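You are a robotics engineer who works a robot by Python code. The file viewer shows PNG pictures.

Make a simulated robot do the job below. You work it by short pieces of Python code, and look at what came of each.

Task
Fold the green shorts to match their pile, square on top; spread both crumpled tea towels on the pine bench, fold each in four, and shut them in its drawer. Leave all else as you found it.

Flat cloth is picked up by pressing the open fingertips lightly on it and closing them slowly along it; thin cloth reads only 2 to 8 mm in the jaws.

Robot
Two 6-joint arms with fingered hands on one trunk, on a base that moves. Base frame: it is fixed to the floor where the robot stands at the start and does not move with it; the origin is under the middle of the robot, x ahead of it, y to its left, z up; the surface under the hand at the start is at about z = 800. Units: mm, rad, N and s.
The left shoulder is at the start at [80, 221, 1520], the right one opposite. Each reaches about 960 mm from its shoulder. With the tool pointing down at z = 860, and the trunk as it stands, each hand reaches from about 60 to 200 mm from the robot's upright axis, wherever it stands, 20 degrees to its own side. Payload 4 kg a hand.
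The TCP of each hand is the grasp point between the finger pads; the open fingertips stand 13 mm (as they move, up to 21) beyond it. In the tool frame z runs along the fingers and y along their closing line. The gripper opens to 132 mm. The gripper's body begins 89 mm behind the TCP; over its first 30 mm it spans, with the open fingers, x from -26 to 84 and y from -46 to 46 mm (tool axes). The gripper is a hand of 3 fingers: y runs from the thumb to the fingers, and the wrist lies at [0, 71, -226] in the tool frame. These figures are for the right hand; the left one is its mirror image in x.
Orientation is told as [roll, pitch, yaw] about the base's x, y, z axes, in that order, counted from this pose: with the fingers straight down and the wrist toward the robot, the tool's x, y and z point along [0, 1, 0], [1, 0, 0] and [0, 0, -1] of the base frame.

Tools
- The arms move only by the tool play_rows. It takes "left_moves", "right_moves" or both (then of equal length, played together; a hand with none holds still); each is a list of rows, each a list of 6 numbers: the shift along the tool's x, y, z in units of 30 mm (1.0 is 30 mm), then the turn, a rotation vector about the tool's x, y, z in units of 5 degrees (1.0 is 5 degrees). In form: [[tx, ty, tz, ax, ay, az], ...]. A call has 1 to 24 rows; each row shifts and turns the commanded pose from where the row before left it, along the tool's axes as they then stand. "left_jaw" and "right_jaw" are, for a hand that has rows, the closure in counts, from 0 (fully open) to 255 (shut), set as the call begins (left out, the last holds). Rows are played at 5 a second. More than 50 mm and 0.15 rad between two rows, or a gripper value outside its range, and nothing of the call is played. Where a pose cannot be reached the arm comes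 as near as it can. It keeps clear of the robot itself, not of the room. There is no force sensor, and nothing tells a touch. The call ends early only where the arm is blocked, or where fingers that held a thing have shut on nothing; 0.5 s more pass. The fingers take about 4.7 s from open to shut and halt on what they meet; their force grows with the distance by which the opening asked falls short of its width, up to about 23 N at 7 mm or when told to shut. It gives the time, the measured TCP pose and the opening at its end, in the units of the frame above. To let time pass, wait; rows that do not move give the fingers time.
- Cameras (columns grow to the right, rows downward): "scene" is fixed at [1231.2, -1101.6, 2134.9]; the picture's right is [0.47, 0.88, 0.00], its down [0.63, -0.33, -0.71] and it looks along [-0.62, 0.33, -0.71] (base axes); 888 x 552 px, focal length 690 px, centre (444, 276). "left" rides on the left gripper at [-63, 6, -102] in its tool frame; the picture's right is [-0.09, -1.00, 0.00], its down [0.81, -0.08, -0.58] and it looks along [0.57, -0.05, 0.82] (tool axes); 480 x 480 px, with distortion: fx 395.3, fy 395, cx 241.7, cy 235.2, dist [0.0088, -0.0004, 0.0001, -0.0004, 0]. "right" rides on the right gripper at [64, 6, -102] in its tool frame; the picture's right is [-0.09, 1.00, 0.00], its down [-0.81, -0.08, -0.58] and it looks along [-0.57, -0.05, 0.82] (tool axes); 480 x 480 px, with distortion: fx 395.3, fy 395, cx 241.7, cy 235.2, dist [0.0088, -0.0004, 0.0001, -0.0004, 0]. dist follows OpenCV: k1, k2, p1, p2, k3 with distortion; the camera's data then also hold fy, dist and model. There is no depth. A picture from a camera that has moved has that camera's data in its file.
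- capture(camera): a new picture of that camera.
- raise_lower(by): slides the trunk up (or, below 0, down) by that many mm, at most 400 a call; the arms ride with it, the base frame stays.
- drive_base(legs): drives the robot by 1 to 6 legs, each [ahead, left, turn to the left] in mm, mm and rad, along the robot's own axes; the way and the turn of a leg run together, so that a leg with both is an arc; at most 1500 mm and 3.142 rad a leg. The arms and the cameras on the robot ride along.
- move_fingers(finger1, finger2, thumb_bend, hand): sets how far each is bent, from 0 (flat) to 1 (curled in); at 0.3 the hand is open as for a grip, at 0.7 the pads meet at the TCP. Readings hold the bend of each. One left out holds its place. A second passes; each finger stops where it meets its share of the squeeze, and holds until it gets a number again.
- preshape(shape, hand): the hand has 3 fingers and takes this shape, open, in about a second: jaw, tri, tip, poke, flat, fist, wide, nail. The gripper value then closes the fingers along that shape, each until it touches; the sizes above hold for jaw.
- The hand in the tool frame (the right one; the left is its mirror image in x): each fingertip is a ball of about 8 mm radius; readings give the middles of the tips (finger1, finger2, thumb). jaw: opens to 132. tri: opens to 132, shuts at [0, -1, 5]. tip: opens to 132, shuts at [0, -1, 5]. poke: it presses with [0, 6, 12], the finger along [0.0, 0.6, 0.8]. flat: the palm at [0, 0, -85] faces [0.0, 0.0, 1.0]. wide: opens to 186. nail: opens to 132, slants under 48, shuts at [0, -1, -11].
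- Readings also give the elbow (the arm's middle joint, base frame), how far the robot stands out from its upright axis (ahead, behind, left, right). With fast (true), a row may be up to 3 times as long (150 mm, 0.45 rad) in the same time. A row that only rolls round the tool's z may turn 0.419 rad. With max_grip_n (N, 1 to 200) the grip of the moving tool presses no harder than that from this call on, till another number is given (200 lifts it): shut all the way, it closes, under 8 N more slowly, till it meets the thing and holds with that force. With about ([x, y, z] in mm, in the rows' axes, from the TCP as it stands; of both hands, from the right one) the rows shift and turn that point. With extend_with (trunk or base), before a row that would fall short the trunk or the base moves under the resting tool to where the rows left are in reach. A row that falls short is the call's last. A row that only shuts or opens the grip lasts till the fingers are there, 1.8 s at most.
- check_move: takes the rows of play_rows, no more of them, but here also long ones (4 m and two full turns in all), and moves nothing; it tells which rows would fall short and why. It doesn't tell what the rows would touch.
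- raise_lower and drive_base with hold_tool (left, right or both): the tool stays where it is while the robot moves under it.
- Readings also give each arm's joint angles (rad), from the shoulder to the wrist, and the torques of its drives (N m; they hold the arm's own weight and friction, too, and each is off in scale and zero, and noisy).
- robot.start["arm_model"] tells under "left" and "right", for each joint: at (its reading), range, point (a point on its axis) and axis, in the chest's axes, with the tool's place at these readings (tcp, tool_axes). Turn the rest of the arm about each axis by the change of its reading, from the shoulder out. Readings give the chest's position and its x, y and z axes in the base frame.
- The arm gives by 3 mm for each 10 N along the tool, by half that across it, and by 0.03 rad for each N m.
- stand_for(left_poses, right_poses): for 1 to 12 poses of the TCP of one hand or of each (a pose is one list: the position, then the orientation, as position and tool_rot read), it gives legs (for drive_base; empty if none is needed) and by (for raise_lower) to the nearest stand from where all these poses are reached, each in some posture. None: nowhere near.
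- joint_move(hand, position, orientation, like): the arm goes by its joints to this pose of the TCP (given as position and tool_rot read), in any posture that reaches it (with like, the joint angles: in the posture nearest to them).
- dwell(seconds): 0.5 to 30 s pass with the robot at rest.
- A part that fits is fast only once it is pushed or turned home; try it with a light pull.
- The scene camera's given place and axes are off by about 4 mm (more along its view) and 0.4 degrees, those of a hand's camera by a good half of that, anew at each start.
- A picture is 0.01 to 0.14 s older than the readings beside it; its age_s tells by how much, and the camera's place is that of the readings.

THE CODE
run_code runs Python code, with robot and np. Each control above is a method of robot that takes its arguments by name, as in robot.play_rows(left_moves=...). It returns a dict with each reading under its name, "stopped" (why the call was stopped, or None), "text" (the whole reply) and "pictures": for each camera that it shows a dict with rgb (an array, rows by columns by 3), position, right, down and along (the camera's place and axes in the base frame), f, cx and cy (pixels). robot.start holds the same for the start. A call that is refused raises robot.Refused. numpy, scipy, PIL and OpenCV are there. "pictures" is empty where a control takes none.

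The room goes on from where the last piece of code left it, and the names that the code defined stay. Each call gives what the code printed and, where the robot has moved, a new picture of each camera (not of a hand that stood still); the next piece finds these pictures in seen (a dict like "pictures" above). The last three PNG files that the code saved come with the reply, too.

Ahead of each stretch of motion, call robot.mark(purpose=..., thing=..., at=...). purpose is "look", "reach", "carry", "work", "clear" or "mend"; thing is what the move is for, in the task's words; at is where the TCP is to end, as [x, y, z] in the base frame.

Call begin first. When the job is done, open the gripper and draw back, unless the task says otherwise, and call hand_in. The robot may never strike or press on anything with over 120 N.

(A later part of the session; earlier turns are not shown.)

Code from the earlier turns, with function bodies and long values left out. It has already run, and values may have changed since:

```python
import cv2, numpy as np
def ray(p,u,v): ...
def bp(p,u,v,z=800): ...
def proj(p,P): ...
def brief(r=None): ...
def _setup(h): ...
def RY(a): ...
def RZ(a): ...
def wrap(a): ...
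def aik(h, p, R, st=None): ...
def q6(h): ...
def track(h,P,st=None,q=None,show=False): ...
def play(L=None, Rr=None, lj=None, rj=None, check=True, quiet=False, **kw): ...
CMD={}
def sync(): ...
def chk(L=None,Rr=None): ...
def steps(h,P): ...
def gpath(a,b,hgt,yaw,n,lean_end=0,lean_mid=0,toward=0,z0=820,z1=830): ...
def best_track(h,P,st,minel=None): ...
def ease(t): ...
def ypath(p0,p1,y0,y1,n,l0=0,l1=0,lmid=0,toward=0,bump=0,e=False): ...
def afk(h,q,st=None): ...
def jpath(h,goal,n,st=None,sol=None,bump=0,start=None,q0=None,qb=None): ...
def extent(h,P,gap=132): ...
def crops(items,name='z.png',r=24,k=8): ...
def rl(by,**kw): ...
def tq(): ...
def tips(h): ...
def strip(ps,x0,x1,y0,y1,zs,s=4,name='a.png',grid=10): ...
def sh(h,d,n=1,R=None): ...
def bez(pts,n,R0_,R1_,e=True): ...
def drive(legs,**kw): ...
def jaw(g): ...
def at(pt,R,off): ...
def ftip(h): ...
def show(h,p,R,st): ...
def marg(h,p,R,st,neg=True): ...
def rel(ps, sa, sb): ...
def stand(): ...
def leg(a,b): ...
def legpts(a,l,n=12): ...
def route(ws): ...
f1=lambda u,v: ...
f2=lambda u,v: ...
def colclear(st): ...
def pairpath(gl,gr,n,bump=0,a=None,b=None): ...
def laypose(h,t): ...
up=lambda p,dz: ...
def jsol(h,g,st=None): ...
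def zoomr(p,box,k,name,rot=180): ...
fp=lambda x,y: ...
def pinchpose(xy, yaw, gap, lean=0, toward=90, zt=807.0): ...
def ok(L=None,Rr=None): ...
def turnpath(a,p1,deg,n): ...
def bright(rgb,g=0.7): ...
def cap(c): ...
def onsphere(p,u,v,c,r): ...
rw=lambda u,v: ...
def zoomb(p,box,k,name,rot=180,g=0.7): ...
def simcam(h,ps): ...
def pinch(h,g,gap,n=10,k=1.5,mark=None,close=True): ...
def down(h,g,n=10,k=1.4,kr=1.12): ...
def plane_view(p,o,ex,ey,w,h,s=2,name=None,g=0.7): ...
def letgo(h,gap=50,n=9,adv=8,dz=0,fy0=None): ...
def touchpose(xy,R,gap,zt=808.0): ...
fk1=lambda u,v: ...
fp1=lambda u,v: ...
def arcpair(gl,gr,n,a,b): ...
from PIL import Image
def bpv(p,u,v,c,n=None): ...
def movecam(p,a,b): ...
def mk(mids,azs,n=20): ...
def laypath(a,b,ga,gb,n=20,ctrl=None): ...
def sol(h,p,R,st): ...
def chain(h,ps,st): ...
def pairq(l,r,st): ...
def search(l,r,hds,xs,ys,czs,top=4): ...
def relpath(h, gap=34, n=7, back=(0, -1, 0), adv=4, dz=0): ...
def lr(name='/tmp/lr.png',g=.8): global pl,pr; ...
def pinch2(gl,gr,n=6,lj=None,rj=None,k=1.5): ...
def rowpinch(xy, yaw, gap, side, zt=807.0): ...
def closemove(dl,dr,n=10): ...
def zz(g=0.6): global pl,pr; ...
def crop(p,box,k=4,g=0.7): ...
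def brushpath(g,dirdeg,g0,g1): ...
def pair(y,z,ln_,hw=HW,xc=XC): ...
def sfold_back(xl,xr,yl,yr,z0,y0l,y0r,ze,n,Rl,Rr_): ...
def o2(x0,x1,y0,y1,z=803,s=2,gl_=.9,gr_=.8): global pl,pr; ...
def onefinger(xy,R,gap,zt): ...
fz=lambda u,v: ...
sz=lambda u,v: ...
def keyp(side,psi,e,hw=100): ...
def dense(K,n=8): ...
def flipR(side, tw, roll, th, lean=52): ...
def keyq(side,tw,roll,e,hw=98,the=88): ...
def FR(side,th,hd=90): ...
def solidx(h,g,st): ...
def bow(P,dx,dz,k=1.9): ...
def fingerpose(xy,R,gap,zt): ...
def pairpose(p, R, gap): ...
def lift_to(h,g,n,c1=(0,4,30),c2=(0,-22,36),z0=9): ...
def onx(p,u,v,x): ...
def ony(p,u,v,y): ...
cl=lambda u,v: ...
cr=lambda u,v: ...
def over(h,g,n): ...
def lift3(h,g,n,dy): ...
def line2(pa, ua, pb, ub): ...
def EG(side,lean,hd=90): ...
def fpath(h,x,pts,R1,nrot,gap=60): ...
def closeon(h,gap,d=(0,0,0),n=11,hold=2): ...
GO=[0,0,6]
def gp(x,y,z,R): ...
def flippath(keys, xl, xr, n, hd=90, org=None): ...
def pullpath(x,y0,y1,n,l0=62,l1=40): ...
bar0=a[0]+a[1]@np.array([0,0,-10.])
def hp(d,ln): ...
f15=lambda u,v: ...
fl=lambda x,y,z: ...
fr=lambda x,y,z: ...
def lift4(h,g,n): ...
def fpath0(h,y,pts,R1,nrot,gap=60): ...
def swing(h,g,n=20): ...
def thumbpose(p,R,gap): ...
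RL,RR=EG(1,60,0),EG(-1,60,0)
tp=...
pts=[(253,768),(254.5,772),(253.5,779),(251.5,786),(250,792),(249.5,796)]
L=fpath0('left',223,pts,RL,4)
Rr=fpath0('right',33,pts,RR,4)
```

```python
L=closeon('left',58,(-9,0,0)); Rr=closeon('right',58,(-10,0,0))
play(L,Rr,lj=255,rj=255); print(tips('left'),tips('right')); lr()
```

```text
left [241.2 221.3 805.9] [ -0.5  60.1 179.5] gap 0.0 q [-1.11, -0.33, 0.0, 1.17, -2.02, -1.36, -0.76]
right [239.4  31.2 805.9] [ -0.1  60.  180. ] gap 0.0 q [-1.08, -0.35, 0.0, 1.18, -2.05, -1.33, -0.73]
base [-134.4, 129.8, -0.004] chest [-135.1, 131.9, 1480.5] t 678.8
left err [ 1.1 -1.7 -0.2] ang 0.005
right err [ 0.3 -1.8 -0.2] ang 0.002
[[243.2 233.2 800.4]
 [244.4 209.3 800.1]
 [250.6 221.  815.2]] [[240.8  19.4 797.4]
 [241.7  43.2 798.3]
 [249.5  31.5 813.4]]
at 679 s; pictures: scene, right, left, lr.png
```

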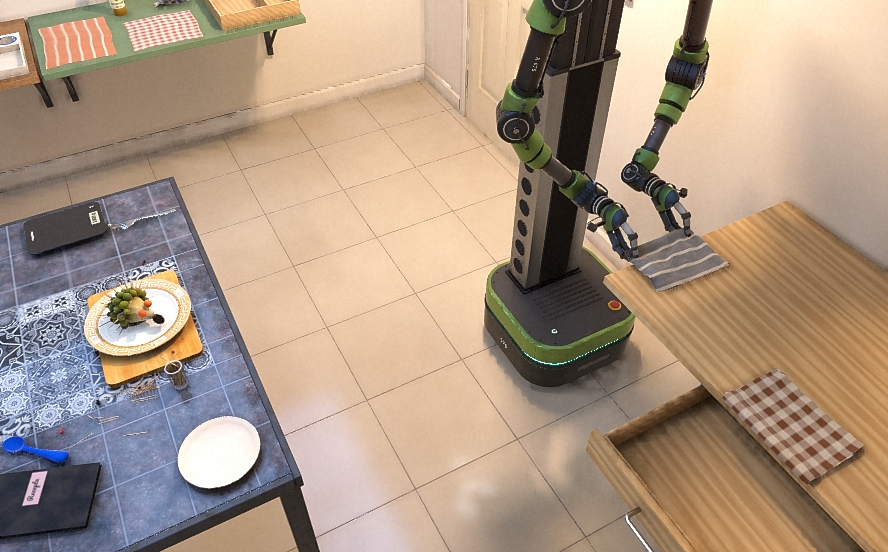

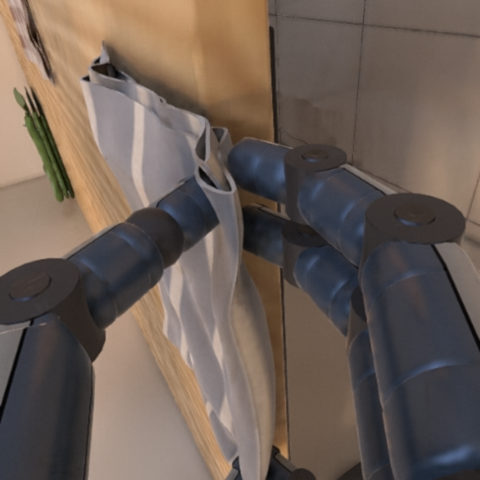

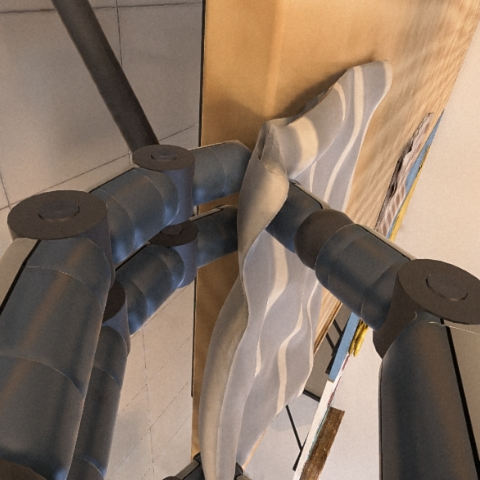

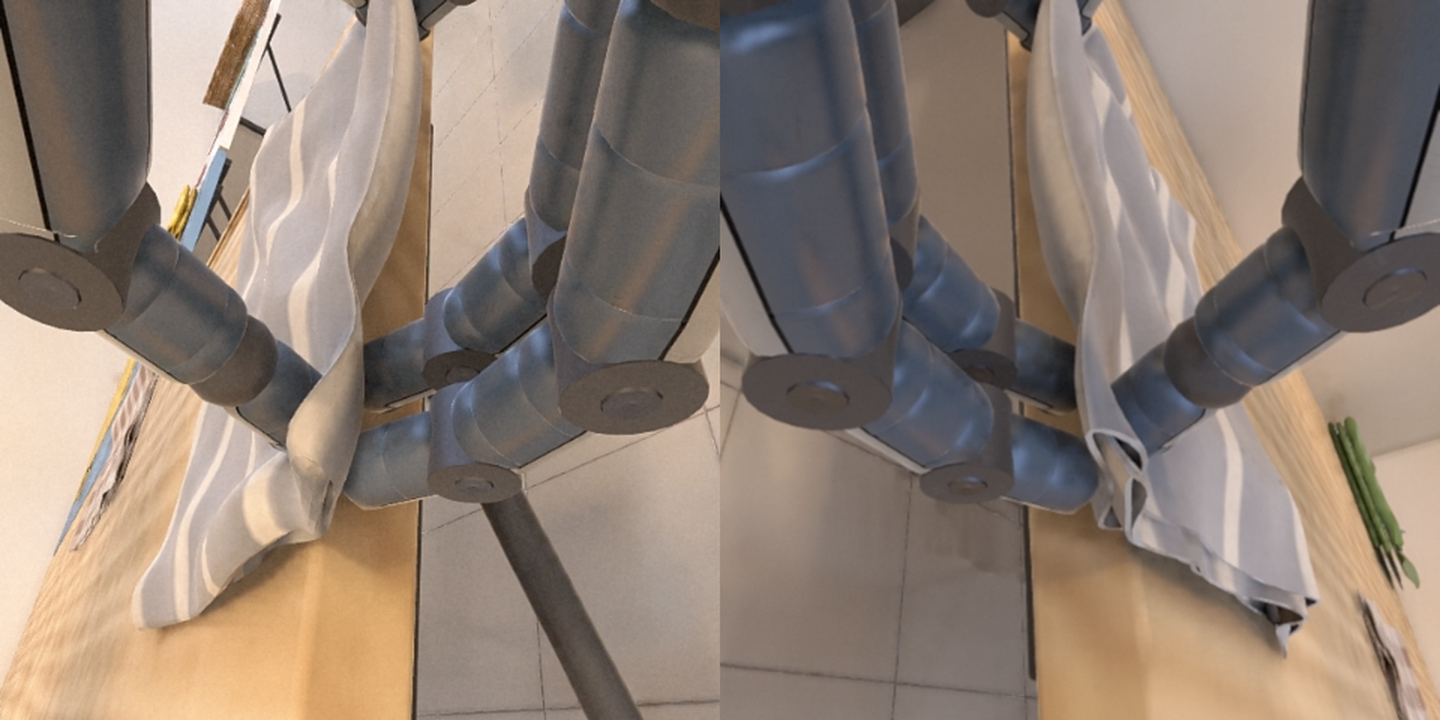

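```python
def LN(side,lean,hd=90): return FR(side,52-lean,hd)
sL=[gp(905,-122,900,LN(1,20)),gp(905,-122,857,LN(1,22)),gp(905,-278,714,LN(1,28))]
sR=[gp(1097,-122,900,LN(-1,20)),gp(1097,-122,857,LN(-1,22)),gp(1097,-278,714,LN(-1,28))]
cL=[thumbpose((745,-45,813),EG(1,55),60),gp(745,-100,805,EG(1,55)),gp(710,-200,775,LN(1,42)),gp(692,-282,716,LN(1,28))]
cR=[thumbpose((935,-45,813),EG(-1,55),60),gp(935,-100,805,EG(-1,55)),gp(900,-200,775,LN(-1,42)),gp(882,-282,716,LN(-1,28))]
for bx in(880,920):
  for by in(-580,-630,-680):
    for cz in(1480,1440,1400):
        s=(bx,by,90,cz); out=[]
        for A,B in((sL,sR),(cL,cR)):
            m=9;d=999;bad=0
            for a,b in zip(A,B):
                qa,qb=sol('left',*a,s),sol('right',*b,s); m=min(m,qa[1],qb[1]); d=min(d,pairq(a,b,s)[2])
                bad+=sum(q[0][0]>0 and q[0][1]<-0.4 for q in(qa,qb))
            out+=[round(m,2),round(d),bad]
        print(bx,by,cz,out,'R elbow',sol('right',*sR[2],s)[2].round())
```

```text
880 -580 1480 [np.float64(-0.11), 222, np.int64(1), np.float64(0.25), 190, np.int64(0)] R elbow [1053. -665. 1145.]
880 -580 1440 [np.float64(-0.14), 222, np.int64(2), np.float64(0.33), 190, np.int64(0)] R elbow [1046. -690. 1119.]
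880 -580 1400 [np.float64(-0.13), 222, np.int64(2), np.float64(0.42), 190, np.int64(0)] R elbow [1040. -711. 1094.]
880 -630 1480 [np.float64(-0.14), 222, np.int64(1), np.float64(0.07), 190, np.int64(0)] R elbow [1081. -688. 1130.]
880 -630 1440 [np.float64(-0.13), 222, np.int64(1), np.float64(0.24), 190, np.int64(0)] R elbow [1077. -713. 1101.]
880 -630 1400 [np.float64(-0.13), 222, np.int64(1), np.float64(0.34), 190, np.int64(0)] R elbow [1074. -734. 1072.]
880 -680 1480 [np.float64(-0.12), 222, np.int64(0), np.float64(-0.03), 190, np.int64(0)] R elbow [1091. -701. 1117.]
880 -680 1440 [np.float64(-0.13), 222, np.int64(1), np.float64(0.16), 190, np.int64(0)] R elbow [1088. -727. 1085.]
880 -680 1400 [np.float64(-0.11), 222, np.int64(1), np.float64(0.26), 190, np.int64(0)] R elbow [1086. -747. 1053.]
920 -580 1480 [np.float64(0.15), 222, np.int64(0), np.float64(-0.04), 190, np.int64(2)] R elbow [1214. -654. 1144.]
920 -580 1440 [np.float64(0.13), 222, np.int64(0), np.float64(0.01), 190, np.int64(2)] R elbow [1225. -677. 1118.]
920 -580 1400 [np.float64(0.11), 222, np.int64(0), np.float64(0.1), 190, np.int64(2)] R elbow [1234. -696. 1092.]
920 -630 1480 [np.float64(0.11), 222, np.int64(0), np.float64(-0.08), 190, np.int64(2)] R elbow [1173. -684. 1129.]
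920 -630 1440 [np.float64(0.1), 222, np.int64(0), np.float64(-0.02), 190, np.int64(2)] R elbow [1180. -709. 1100.]
920 -630 1400 [np.float64(0.09), 222, np.int64(0), np.float64(0.08), 190, np.int64(2)] R elbow [1184. -729. 1071.]
920 -680 1480 [np.float64(0.09), 222, np.int64(0), np.float64(-0.1), 190, np.int64(0)] R elbow [1157. -699. 1117.]
920 -680 1440 [np.float64(0.08), 222, np.int64(0), np.float64(-0.03), 190, np.int64(1)] R elbow [1161. -725. 1085.]
920 -680 1400 [np.float64(0.07), 222, np.int64(0), np.float64(0.03), 190, np.int64(2)] R elbow [1165. -745. 1053.]
at 679 s; pictures: none, as the robot has not moved
```

```python
cL0=[gp(905,-122,1000,LN(1,20))]; cR0=[gp(1097,-122,1000,LN(-1,20))]
for bx,hd in((900,80),(900,75),(920,80)):
  for by in(-560,-600,-640):
    for cz in(1480,1440):
        s=(bx,by,hd,cz); m=9;d=999;bad=0
        for a,b in zip(cL0+sL,cR0+sR):
            qa,qb=sol('left',*a,s),sol('right',*b,s); m=min(m,qa[1],qb[1]); d=min(d,pairq(a,b,s)[2]); bad+=sum(q[0][0]>0 and q[0][1]<-0.4 for q in(qa,qb))
        print(bx,by,hd,cz,round(m,2),round(d),bad,'R elbow',sol('right',*sR[2],s)[2].round(),np.round(sol('right',*sR[2],s)[0],1),np.round(sol('left',*sL[2],s)[0],1))
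```

```text
900 -560 80 1480 0.05 222 0 R elbow [1165. -676. 1139.] [-0.4 -0.5  1.4 -2.6 -0.4 -0.2] [-1.4 -0.3  1.3 -1.2 -1.4 -0.9]
900 -560 80 1440 0.04 222 0 R elbow [1170. -701. 1112.] [-0.4 -0.6  1.6 -2.5 -0.3 -0.4] [-1.4 -0.4  1.5 -1.2 -1.4 -1. ]
900 -600 80 1480 0.04 222 0 R elbow [1149. -691. 1127.] [-0.3 -0.5  1.4 -2.8 -0.3 -0.1] [-1.2 -0.3  1.3 -1.3 -1.2 -0.9]
900 -600 80 1440 0.04 222 0 R elbow [1153. -716. 1098.] [-0.3 -0.5  1.6 -2.6 -0.2 -0.4] [-1.2 -0.4  1.5 -1.3 -1.2 -1. ]
900 -640 80 1480 -0.01 222 0 R elbow [1142. -701. 1117.] [-0.3 -0.4  1.3 -2.9 -0.2 -0.1] [-1.  -0.3  1.2 -1.4 -1.  -0.9]
900 -640 80 1440 0.03 222 0 R elbow [1144. -727. 1085.] [-0.3 -0.4  1.5 -2.6 -0.1 -0.3] [-1.  -0.3  1.4 -1.4 -1.  -1.1]
900 -560 75 1480 0.05 222 0 R elbow [1162. -683. 1132.] [-0.5 -0.5  1.4 -2.7 -0.3 -0.2] [-1.4 -0.3  1.3 -1.2 -1.4 -0.8]
900 -560 75 1440 0.05 222 0 R elbow [1167. -708. 1104.] [-0.5 -0.6  1.6 -2.4 -0.2 -0.5] [-1.4 -0.4  1.5 -1.2 -1.5 -0.9]
900 -600 75 1480 0.04 222 0 R elbow [1150. -696. 1122.] [-0.4 -0.4  1.3 -2.8 -0.3 -0.2] [-1.2 -0.3  1.3 -1.3 -1.2 -0.9]
900 -600 75 1440 0.04 222 0 R elbow [1153. -721. 1091.] [-0.4 -0.5  1.5 -2.5 -0.2 -0.4] [-1.2 -0.4  1.5 -1.3 -1.3 -1. ]
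900 -640 75 1480 0.03 222 0 R elbow [1143. -705. 1113.] [-0.4 -0.3  1.3 -2.8 -0.2 -0.1] [-1.  -0.3  1.3 -1.4 -1.1 -0.9]
900 -640 75 1440 0.03 222 0 R elbow [1146. -730. 1080.] [-0.4 -0.4  1.5 -2.5 -0.1 -0.4] [-1.  -0.4  1.5 -1.3 -1.1 -1.1]
920 -560 80 1480 0.14 222 0 R elbow [1220. -659. 1137.] [-0.6 -0.5  1.4 -2.2 -0.5 -0.6] [-1.4 -0.3  1.3 -1.2 -1.3 -0.8]
920 -560 80 1440 0.13 222 0 R elbow [1232. -682. 1110.] [-0.6 -0.6  1.6 -2.  -0.4 -0.8] [-1.4 -0.4  1.5 -1.2 -1.4 -1. ]
920 -600 80 1480 0.12 222 0 R elbow [1190. -683. 1126.] [-0.5 -0.5  1.4 -2.3 -0.4 -0.5] [-1.2 -0.3  1.3 -1.4 -1.2 -0.9]
920 -600 80 1440 0.1 222 0 R elbow [1198. -707. 1096.] [-0.5 -0.5  1.5 -2.1 -0.3 -0.8] [-1.2 -0.4  1.5 -1.3 -1.2 -1. ]
920 -640 80 1480 0.1 222 0 R elbow [1174. -696. 1116.] [-0.4 -0.4  1.3 -2.4 -0.3 -0.4] [-1.  -0.3  1.3 -1.5 -1.  -0.9]
920 -640 80 1440 0.09 222 0 R elbow [1180. -721. 1084.] [-0.4 -0.4  1.5 -2.1 -0.2 -0.8] [-1.  -0.4  1.5 -1.4 -1.  -1.1]
at 679 s; pictures: none, as the robot has not moved
```

```python
stF=(995,-600,90,1480)
for a,b in zip(cL0+sL,cR0+sR): print(np.round(pairq(a,b,stF),2),np.round(sol('left',*a,stF)[0],1),np.round(sol('right',*b,stF)[0],1))
st=stand(); gL=gp(340,227.5,1000,LN(1,20,0)); gR=gp(340,32.5,1000,LN(-1,20,0))
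L=bez([CMD['left'][0],[250,225,900],gL[0]],16,CMD['left'][1],gL[1]); Rr=bez([CMD['right'][0],[250,33,900],gR[0]],16,CMD['right'][1],gR[1])
print(steps('left',L),track('left',L),track('right',Rr))
if ok(L,Rr):
    robot.mark(purpose='carry',thing='folded striped tea towel',at=[1000,-278,714])
    play(L,Rr); lr()
    ps=cap('scene'); Image.fromarray(crop(ps,(610,150,790,320),k=6,g=0.8)).save('/tmp/z2.png')
```

```text
[  0.4   0.4 221.8] [-0.4 -0.2  2.2 -0.4 -1.  -2.5] [-0.4 -0.3  2.2 -0.4 -1.  -2.6]
[  0.6   0.6 221.8] [-0.4 -0.3  1.9 -0.5 -0.7 -2.4] [-0.4 -0.3  1.9 -0.5 -0.7 -2.4]
[  0.8   0.8 221.8] [-0.4 -0.3  1.8 -0.7 -0.6 -2.2] [-0.4 -0.3  1.8 -0.6 -0.5 -2.2]
[  0.7   0.7 221.8] [-1.  -0.4  1.3 -1.6 -0.9 -0.9] [-0.9 -0.4  1.4 -1.6 -0.8 -0.9]
(np.float64(18.04641829427991), np.float64(0.04506440390567938)) (np.float64(0.3734411948816452), np.float64(0.19314836711149974), array([-0.4, -0.3,  2.2, -0.4, -1. , -2.6])) (np.float64(0.37786897346202286), np.float64(0.2004228170052833), array([-0.4, -0.3,  2.2, -0.4, -1. , -2.6]))
left [ 339.1  225.2 1006.4] [   8.1   19.5 -175. ] gap 0.0 q [-0.4, -0.27, 0.0, 2.2, -0.39, -0.95, -2.56]
right [ 338.5   30.5 1005. ] [ -8.4  19.3 174.7] gap 0.0 q [-0.39, -0.27, 0.0, 2.2, -0.36, -0.94, -2.58]
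base [-134.4, 129.8, -0.004] chest [-134.2, 132.0, 1480.5] t 682.7
left err [ 1.1 -3.   0.8] ang 0.009
right err [ 0.5 -1.3 -0.6] ang 0.007
at 684 s; pictures: scene, right, left, lr.png, z2.png
```

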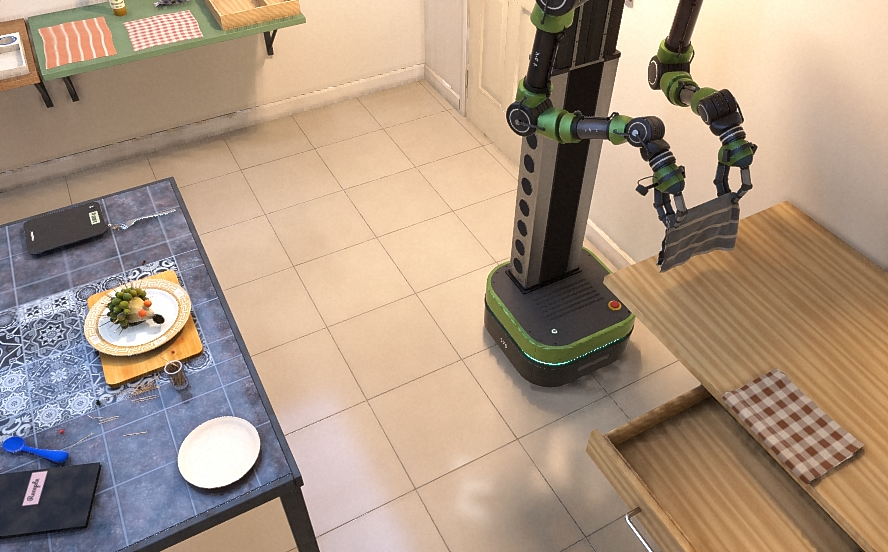

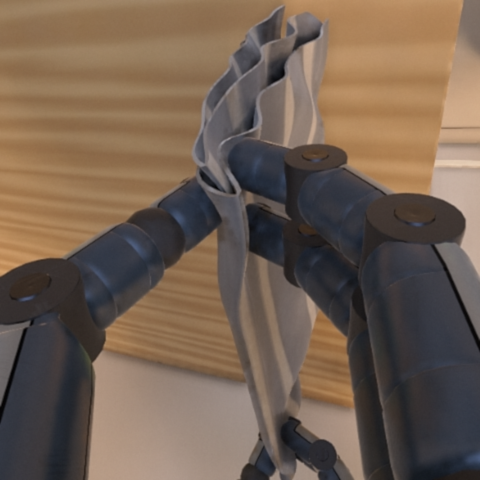

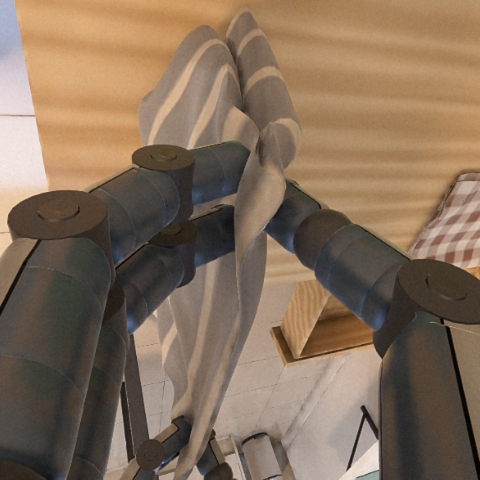

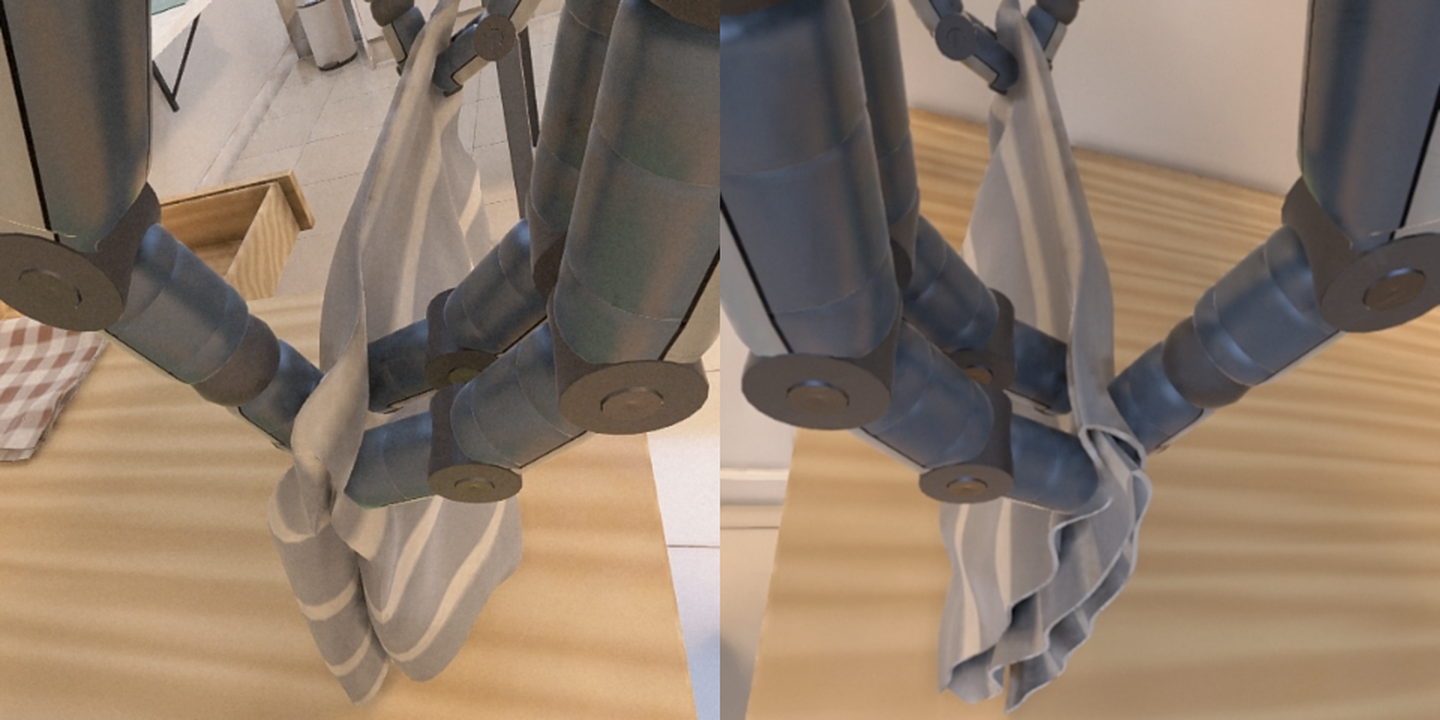

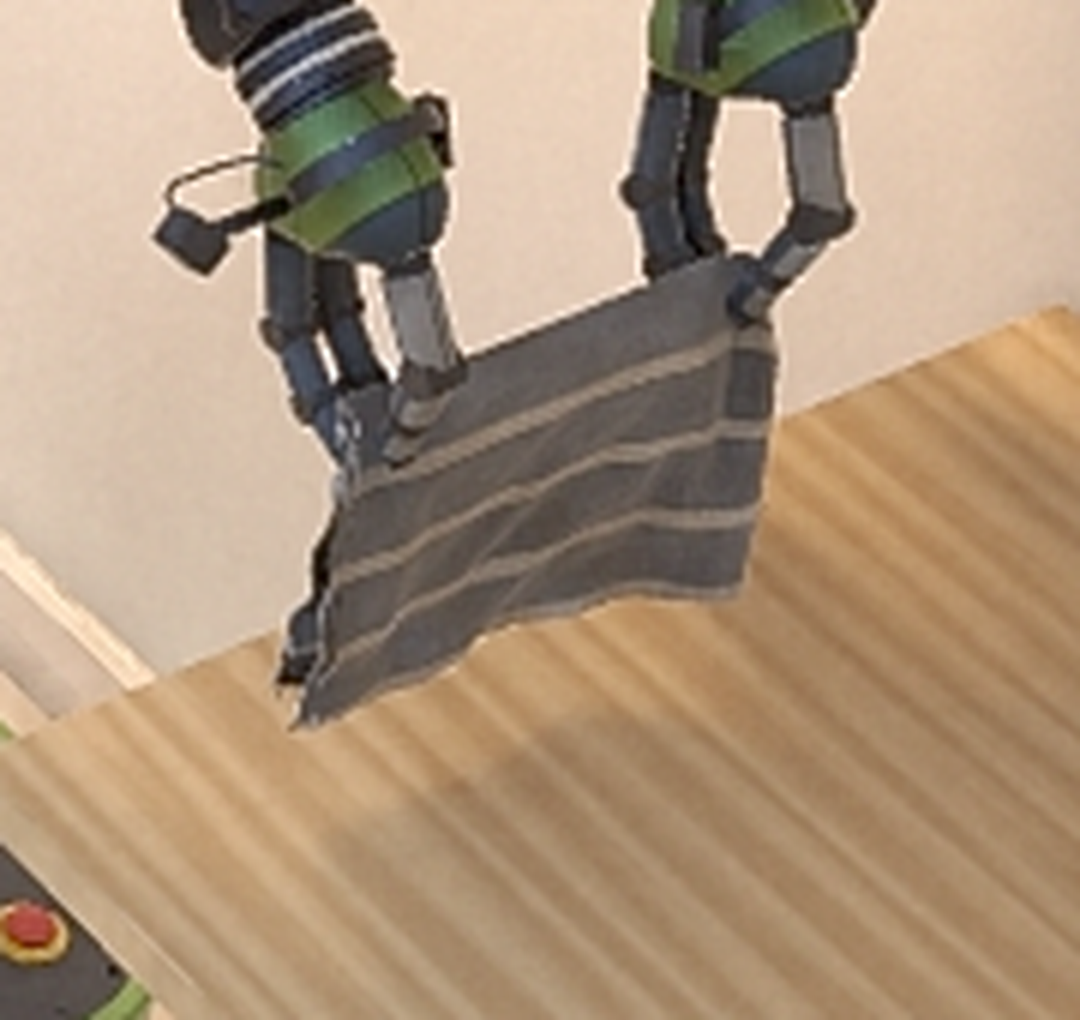

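```python
legs=route([(-10,-340,32),(430,-580,78),(1000,-606,90)])
drive(legs)
lr(); o2(620,1180,-420,0,z=700,s=1.6)
```

```text
[  -6.2 -495.4    0.6] clear 435 ymin -340
[  57.3 -511.7    0.8] clear 214 ymin -580
[  33.8 -570.6    0.2] clear 87 ymin -611
left [ 900.1 -130.8 1005.4] [  8.2  19.  -84.9] gap 0.0 q [-0.4, -0.26, 0.0, 2.2, -0.38, -0.96, -2.57]
right [1095.7 -130.7 1005. ] [ -8.  19. -95.] gap 0.0 q [-0.38, -0.26, 0.0, 2.19, -0.36, -0.95, -2.59]
base [997.9, -609.6, 1.569] chest [994.2, -604.2, 1480.5] t 693.0
at 694 s; pictures: scene, right, left, lr.png, o.png
```

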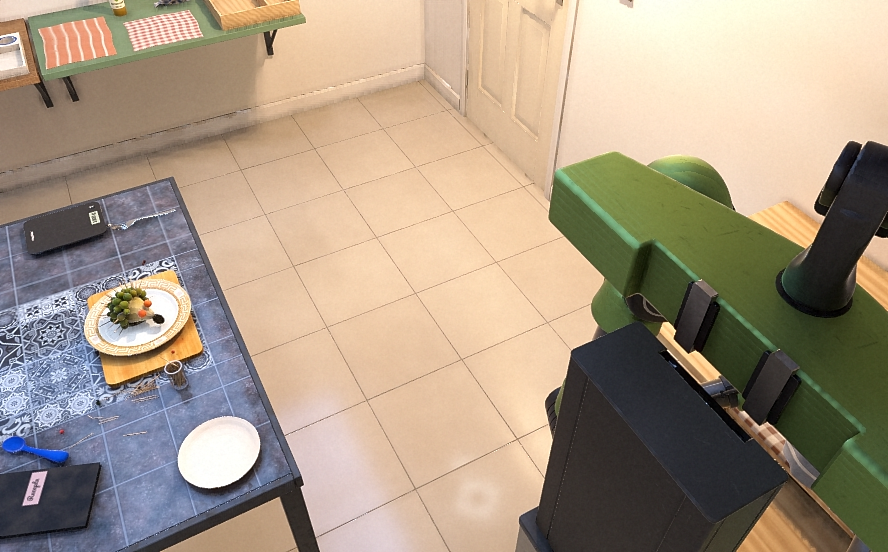

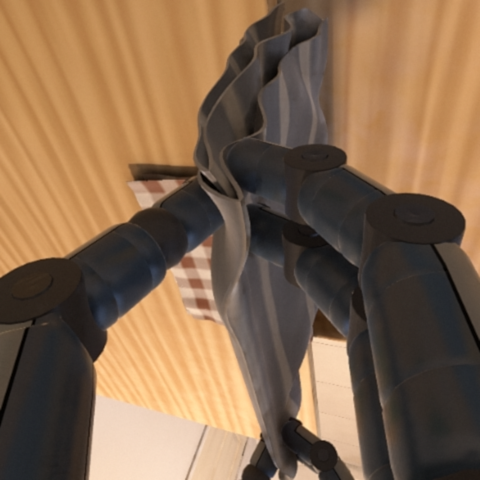

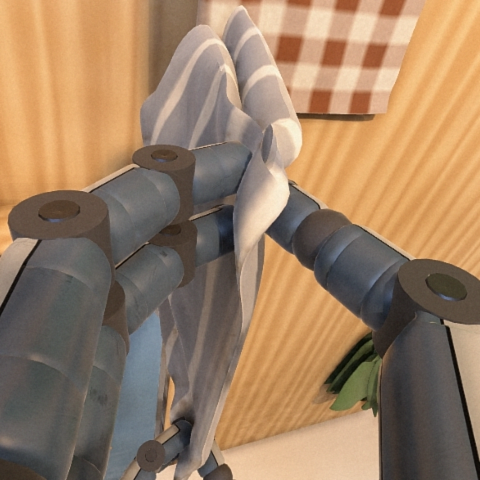

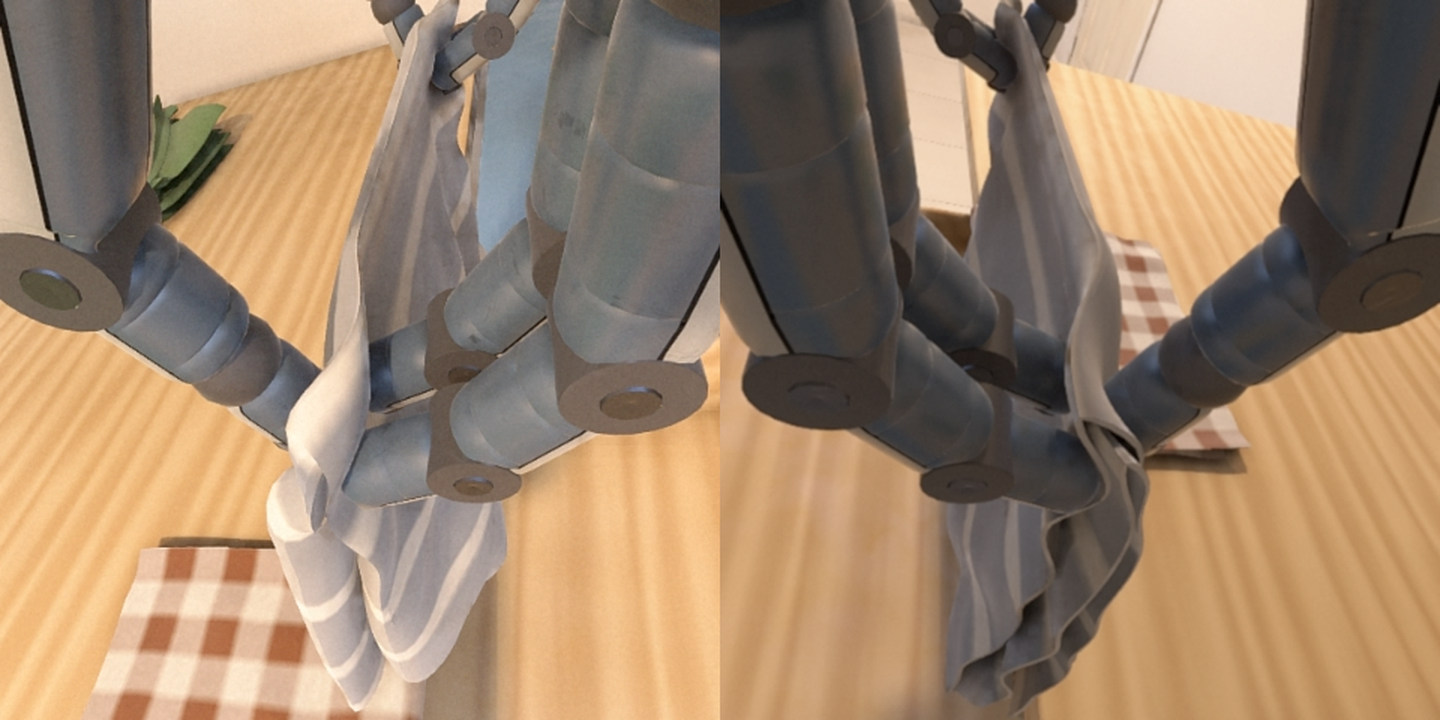

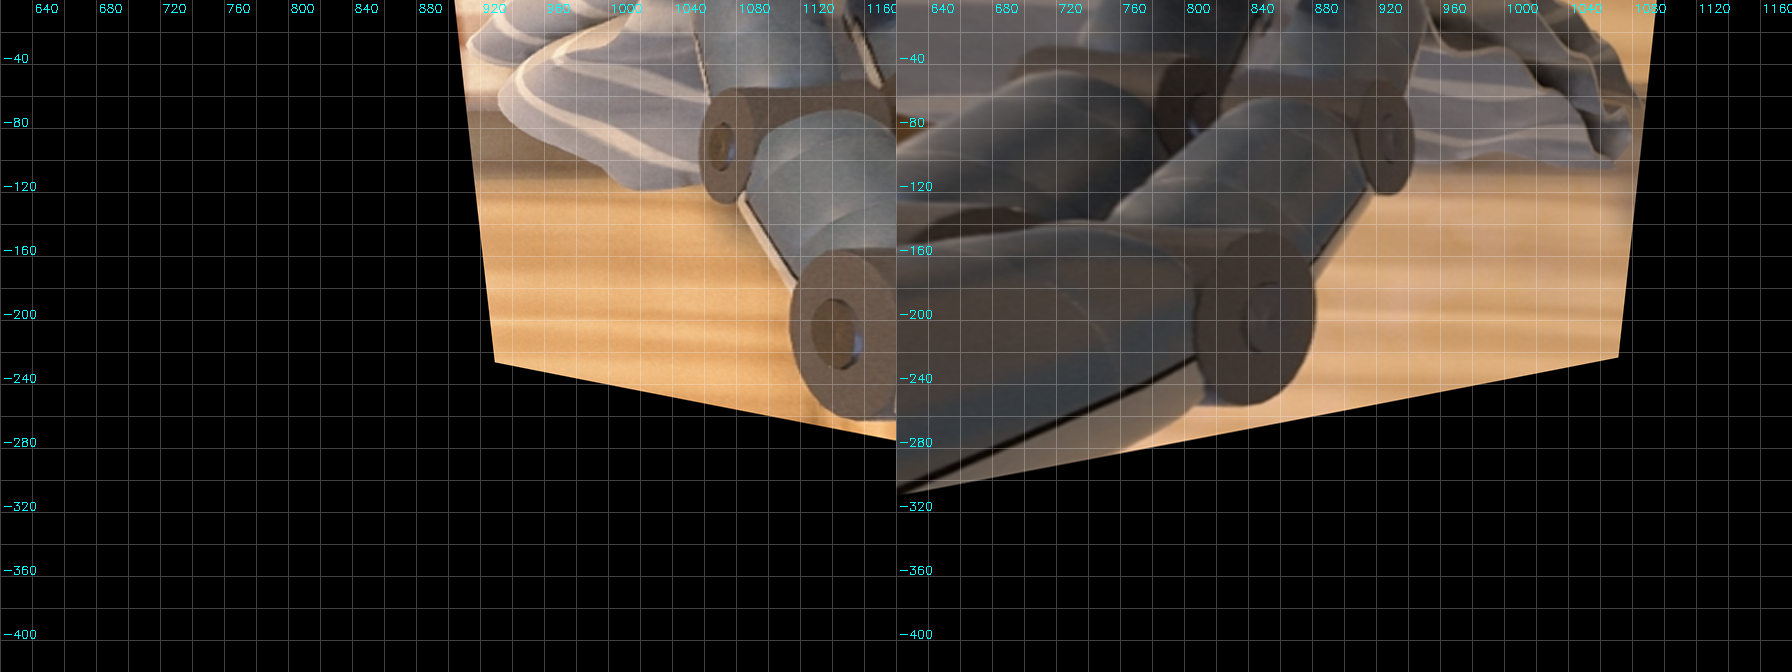

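```python
import inspect
print(GO, bar0)
brief()
from PIL import Image
S=cap('scene');Lc=cap('left');Rc=cap('right')
Image.fromarray(bright(S['rgb'])).resize((1776,1104),Image.LANCZOS).save('s.png')
Image.fromarray(np.hstack([bright(Lc['rgb']),bright(Rc['rgb'])])).resize((1920,960),Image.LANCZOS).save('lr.png')
```

```text
[0, 0, 6] [ 895.  -120.8  726.9]
left [ 900.1 -130.8 1005.4] [  8.2  19.  -84.9] gap 0.0 q [-0.4, -0.26, 0.0, 2.2, -0.38, -0.96, -2.57]
right [1095.7 -130.7 1005. ] [ -8.  19. -95.] gap 0.0 q [-0.38, -0.26, 0.0, 2.19, -0.36, -0.95, -2.59]
base [997.9, -609.6, 1.569] chest [994.2, -604.2, 1480.5] t 693.0
at 694 s; pictures: s.png, lr.png
```

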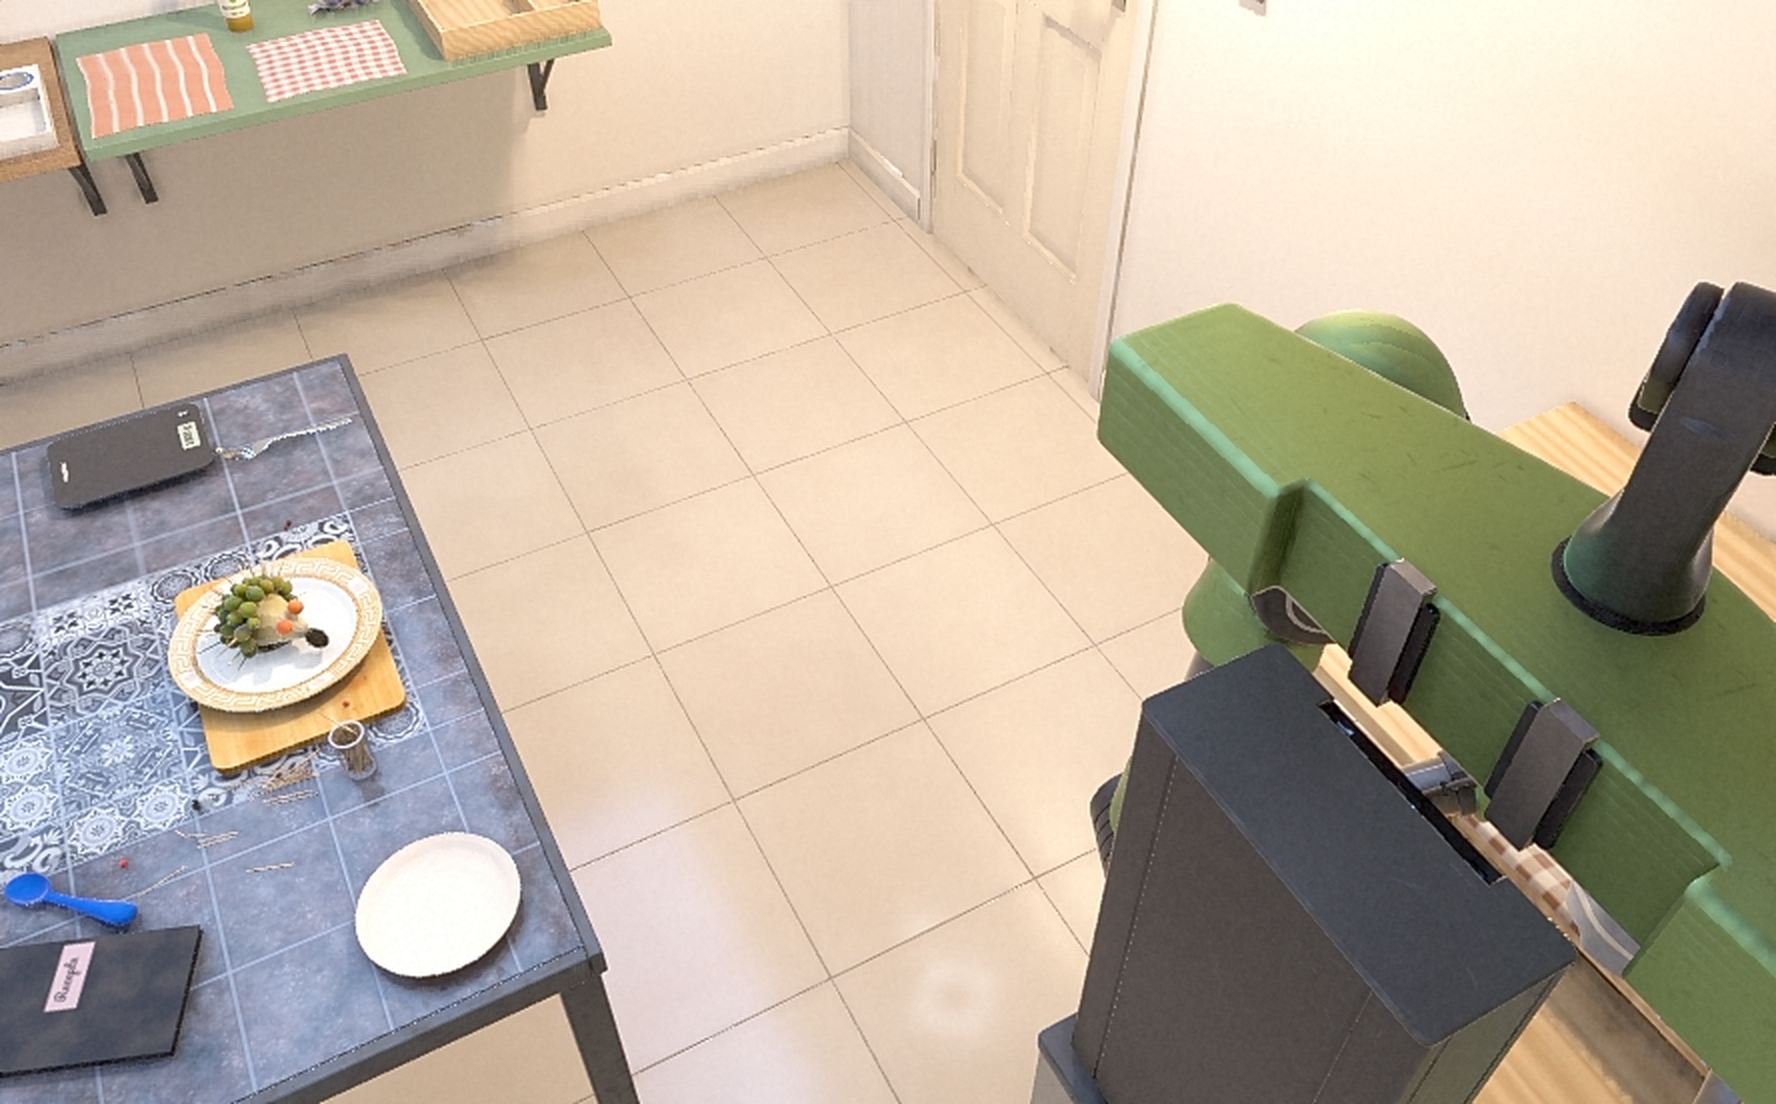

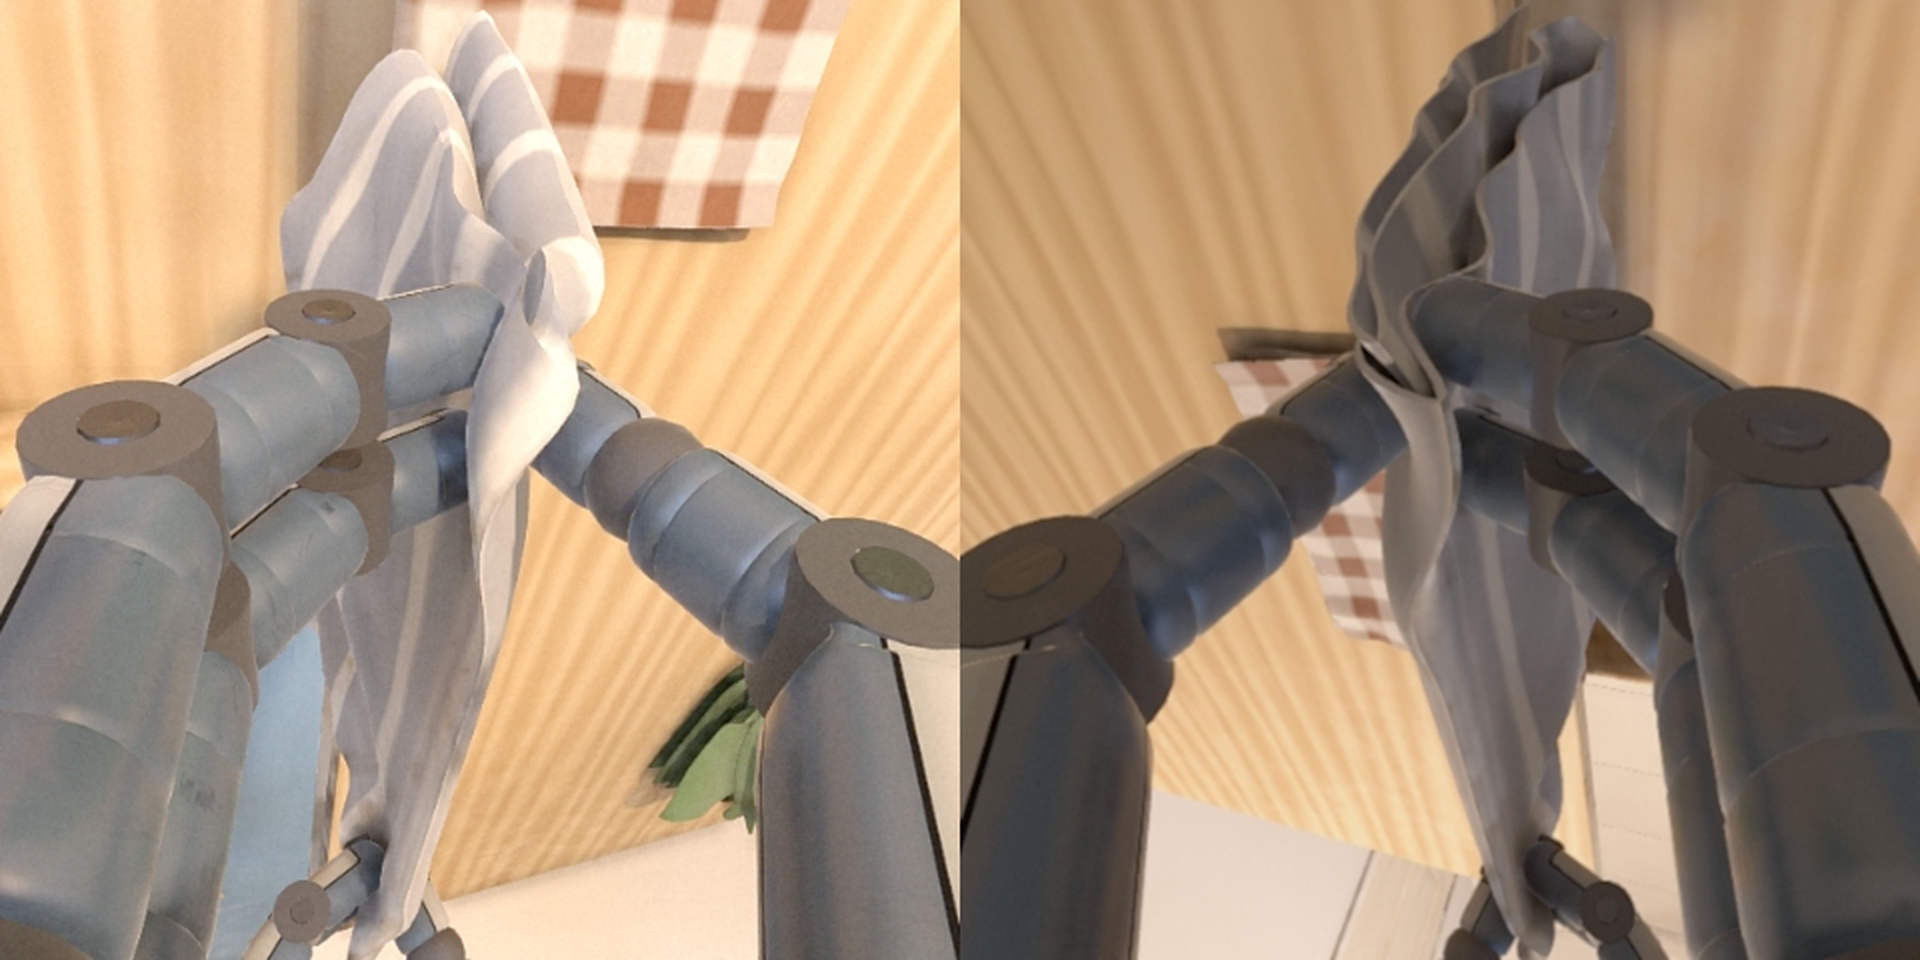

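```python
for z in (840,850,860):
    print(z,'L',bp(Lc,200,25,z),bp(Lc,242,5,z),'R',bp(Rc,280,2,z),bp(Rc,300,8,z),bp(Rc,322,20,z))
print('Lcam',Lc['position'],'Rcam',Rc['position'])
# checked packet edge
print(bp(Lc,200,3,810),bp(Lc,385,113,806),bp(Lc,420,3,806))
st=stand(); print(st)
for y,z,ln in[(-128,940,12),(-120,870,5),(-200,790,5),(-282,714,10),(-290,714,5)]:
    l=gp(905,y,z,LN(1,ln)); r=gp(1097,y,z,LN(-1,ln)); print(y,z,ln,pairq(l,r,st),show('left',*l,st),show('right',*r,st))
```

```text
Traceback (most recent call last):
  File "code277", line 3, in <module>
    print(z,'L',bp(Lc,200,25,z),bp(Lc,242,5,z),'R',bp(Rc,280,2,z),bp(Rc,300,8,z),bp(Rc,322,20,z))
                ~~^^^^^^^^^^^^^
  File "code2", line 12, in bp
    r=ray(p,u,v); o=np.array(p['position'],float); return o+r*(z-o[2])/r[2]
  File "code2", line 10, in ray
    r=Rc(p).T@np.array([n[0],n[1],1.]); return r/np.linalg.norm(r)
      ~~^^^
TypeError: 'dict' object is not callable
at 694 s; pictures: none, as the robot has not moved
```

```python
pl,pr=Lc,Rc
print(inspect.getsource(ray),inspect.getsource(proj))
def Rc(p): return np.array([p['right'],p['down'],p['along']],float)
for z in (840,850,860):
    print(z,'L',bp(pl,200,25,z),bp(pl,242,5,z),'R',bp(pr,280,2,z),bp(pr,300,8,z),bp(pr,322,20,z))
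print('Lcam',pl['position'],'Rcam',pr['position'])
print(bp(pl,200,3,810),bp(pl,385,113,806),bp(pl,420,3,806))
st=stand(); print(st)
for y,z,ln in[(-128,940,12),(-120,870,5),(-200,790,5),(-282,714,10),(-290,714,5)]:
    l=gp(905,y,z,LN(1,ln)); r=gp(1097,y,z,LN(-1,ln)); print(y,z,ln,pairq(l,r,st),show('left',*l,st),show('right',*r,st))
import types
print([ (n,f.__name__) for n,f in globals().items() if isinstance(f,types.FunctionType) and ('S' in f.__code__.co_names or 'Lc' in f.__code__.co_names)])
```

```text
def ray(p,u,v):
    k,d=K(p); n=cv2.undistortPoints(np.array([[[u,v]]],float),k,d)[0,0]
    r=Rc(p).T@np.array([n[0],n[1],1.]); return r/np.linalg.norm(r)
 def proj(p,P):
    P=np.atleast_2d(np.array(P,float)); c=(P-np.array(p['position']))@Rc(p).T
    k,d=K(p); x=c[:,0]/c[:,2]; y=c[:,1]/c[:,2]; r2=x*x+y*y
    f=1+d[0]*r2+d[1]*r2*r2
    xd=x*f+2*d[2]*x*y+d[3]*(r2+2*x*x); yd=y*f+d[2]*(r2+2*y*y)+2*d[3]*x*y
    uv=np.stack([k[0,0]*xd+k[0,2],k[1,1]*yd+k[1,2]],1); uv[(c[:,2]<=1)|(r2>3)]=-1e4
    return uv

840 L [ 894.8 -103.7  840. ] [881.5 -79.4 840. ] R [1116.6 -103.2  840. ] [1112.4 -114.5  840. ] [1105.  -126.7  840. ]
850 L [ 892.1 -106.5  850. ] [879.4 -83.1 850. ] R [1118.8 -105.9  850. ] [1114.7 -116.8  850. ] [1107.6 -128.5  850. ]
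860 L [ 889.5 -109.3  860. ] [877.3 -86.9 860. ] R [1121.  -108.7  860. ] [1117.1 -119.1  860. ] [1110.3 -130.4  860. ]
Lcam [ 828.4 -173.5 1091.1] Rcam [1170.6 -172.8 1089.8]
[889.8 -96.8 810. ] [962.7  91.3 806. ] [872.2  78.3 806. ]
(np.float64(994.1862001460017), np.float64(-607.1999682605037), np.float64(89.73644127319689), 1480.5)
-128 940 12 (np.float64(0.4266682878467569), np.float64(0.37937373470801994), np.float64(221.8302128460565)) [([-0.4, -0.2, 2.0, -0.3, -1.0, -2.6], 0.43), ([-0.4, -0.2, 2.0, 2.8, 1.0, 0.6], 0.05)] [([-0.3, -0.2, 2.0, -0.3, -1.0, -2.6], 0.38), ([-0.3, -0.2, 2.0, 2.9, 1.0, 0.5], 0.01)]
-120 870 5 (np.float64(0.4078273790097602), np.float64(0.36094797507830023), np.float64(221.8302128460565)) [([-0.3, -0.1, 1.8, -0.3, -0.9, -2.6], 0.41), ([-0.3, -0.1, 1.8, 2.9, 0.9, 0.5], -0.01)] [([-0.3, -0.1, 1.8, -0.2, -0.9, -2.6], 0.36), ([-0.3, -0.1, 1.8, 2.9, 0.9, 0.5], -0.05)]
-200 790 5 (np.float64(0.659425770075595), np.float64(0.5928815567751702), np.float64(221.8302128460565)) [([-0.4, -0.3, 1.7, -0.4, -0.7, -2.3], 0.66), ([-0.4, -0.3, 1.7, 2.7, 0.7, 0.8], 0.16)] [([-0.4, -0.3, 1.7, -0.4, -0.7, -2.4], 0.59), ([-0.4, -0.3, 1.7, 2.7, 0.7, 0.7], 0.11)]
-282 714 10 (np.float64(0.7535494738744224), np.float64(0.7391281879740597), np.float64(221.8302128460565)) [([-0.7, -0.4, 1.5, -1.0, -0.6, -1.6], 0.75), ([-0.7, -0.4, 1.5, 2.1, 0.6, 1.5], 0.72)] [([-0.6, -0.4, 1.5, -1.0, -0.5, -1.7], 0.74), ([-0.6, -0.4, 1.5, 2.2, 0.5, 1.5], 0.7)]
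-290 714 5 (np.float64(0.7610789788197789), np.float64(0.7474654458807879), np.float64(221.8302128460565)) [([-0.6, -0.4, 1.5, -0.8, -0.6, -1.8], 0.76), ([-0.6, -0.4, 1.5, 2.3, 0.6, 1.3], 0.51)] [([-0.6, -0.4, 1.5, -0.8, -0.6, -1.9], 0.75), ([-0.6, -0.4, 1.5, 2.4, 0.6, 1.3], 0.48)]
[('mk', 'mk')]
at 694 s; pictures: none, as the robot has not moved
```

```python
from scipy.interpolate import PchipInterpolator as PC
def lnpath(keys,xl,xr,n,x0=None,e=0.4):
    # keys: (y,z,lean); grip-point path for both hands
    K_=np.array(keys,float); s=np.r_[0,np.cumsum(np.hypot(*np.diff(K_[:,:2],axis=0).T)+0.5*np.abs(np.diff(K_[:,2])))]; f=PC(s/s[-1],K_)
    L=[];Rr=[]
    for i in range(1,n+1):
        t=i/n; u=(1-e)*t+e*ease(t); y,z,ln=f(u)
        a,b=(xl,xr) if x0 is None else (x0[0]+(xl-x0[0])*u,x0[1]+(xr-x0[1])*u)
        L.append(gp(a,y,z,LN(1,ln))); Rr.append(gp(b,y,z,LN(-1,ln)))
    return L,Rr
gL=CMD['left'][0]+CMD['left'][1]@GO; gR=CMD['right'][0]+CMD['right'][1]@GO; print(gL,gR)
L,Rr=lnpath([(gL[1],gL[2],20),(-146,985,17),(-154,960,14),(-151,930,11),(-137,900,8),(-126,876,6)],904,1097,11,x0=(gL[0],gR[0]))
print(steps('left',L),track('left',L)[:2],track('right',Rr)[:2],ok(L,Rr))
robot.mark(purpose='carry',thing='folded striped tea towel into the drawer',at=[1097,-282,720])
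r=play(L,Rr)
lr('lr.png')
```

```text
[ 900.8 -128.8  999.8] [1095.  -128.7  999.4]
(np.float64(14.152323143750335), np.float64(0.026072939386613574)) (np.float64(0.374784212033735), np.float64(0.051345645406537965)) (np.float64(0.3727980495956449), np.float64(0.051146932443936644)) True
left [ 905.  -126.5  882.2] [  6.7   5.2 -84.9] gap 0.0 q [-0.35, -0.16, 0.0, 1.82, -0.28, -0.92, -2.58]
right [1098.6 -126.8  882.1] [ -6.7   5.3 -95.1] gap 0.0 q [-0.32, -0.16, 0.0, 1.83, -0.26, -0.9, -2.62]
base [998.2, -609.5, 1.569] chest [996.2, -603.6, 1480.5] t 697.1
left err [1.7 0.1 0.3] ang 0.002
right err [ 0.9 -0.2  0.2] ang 0.003
at 697 s; pictures: scene, right, left, lr.png
```

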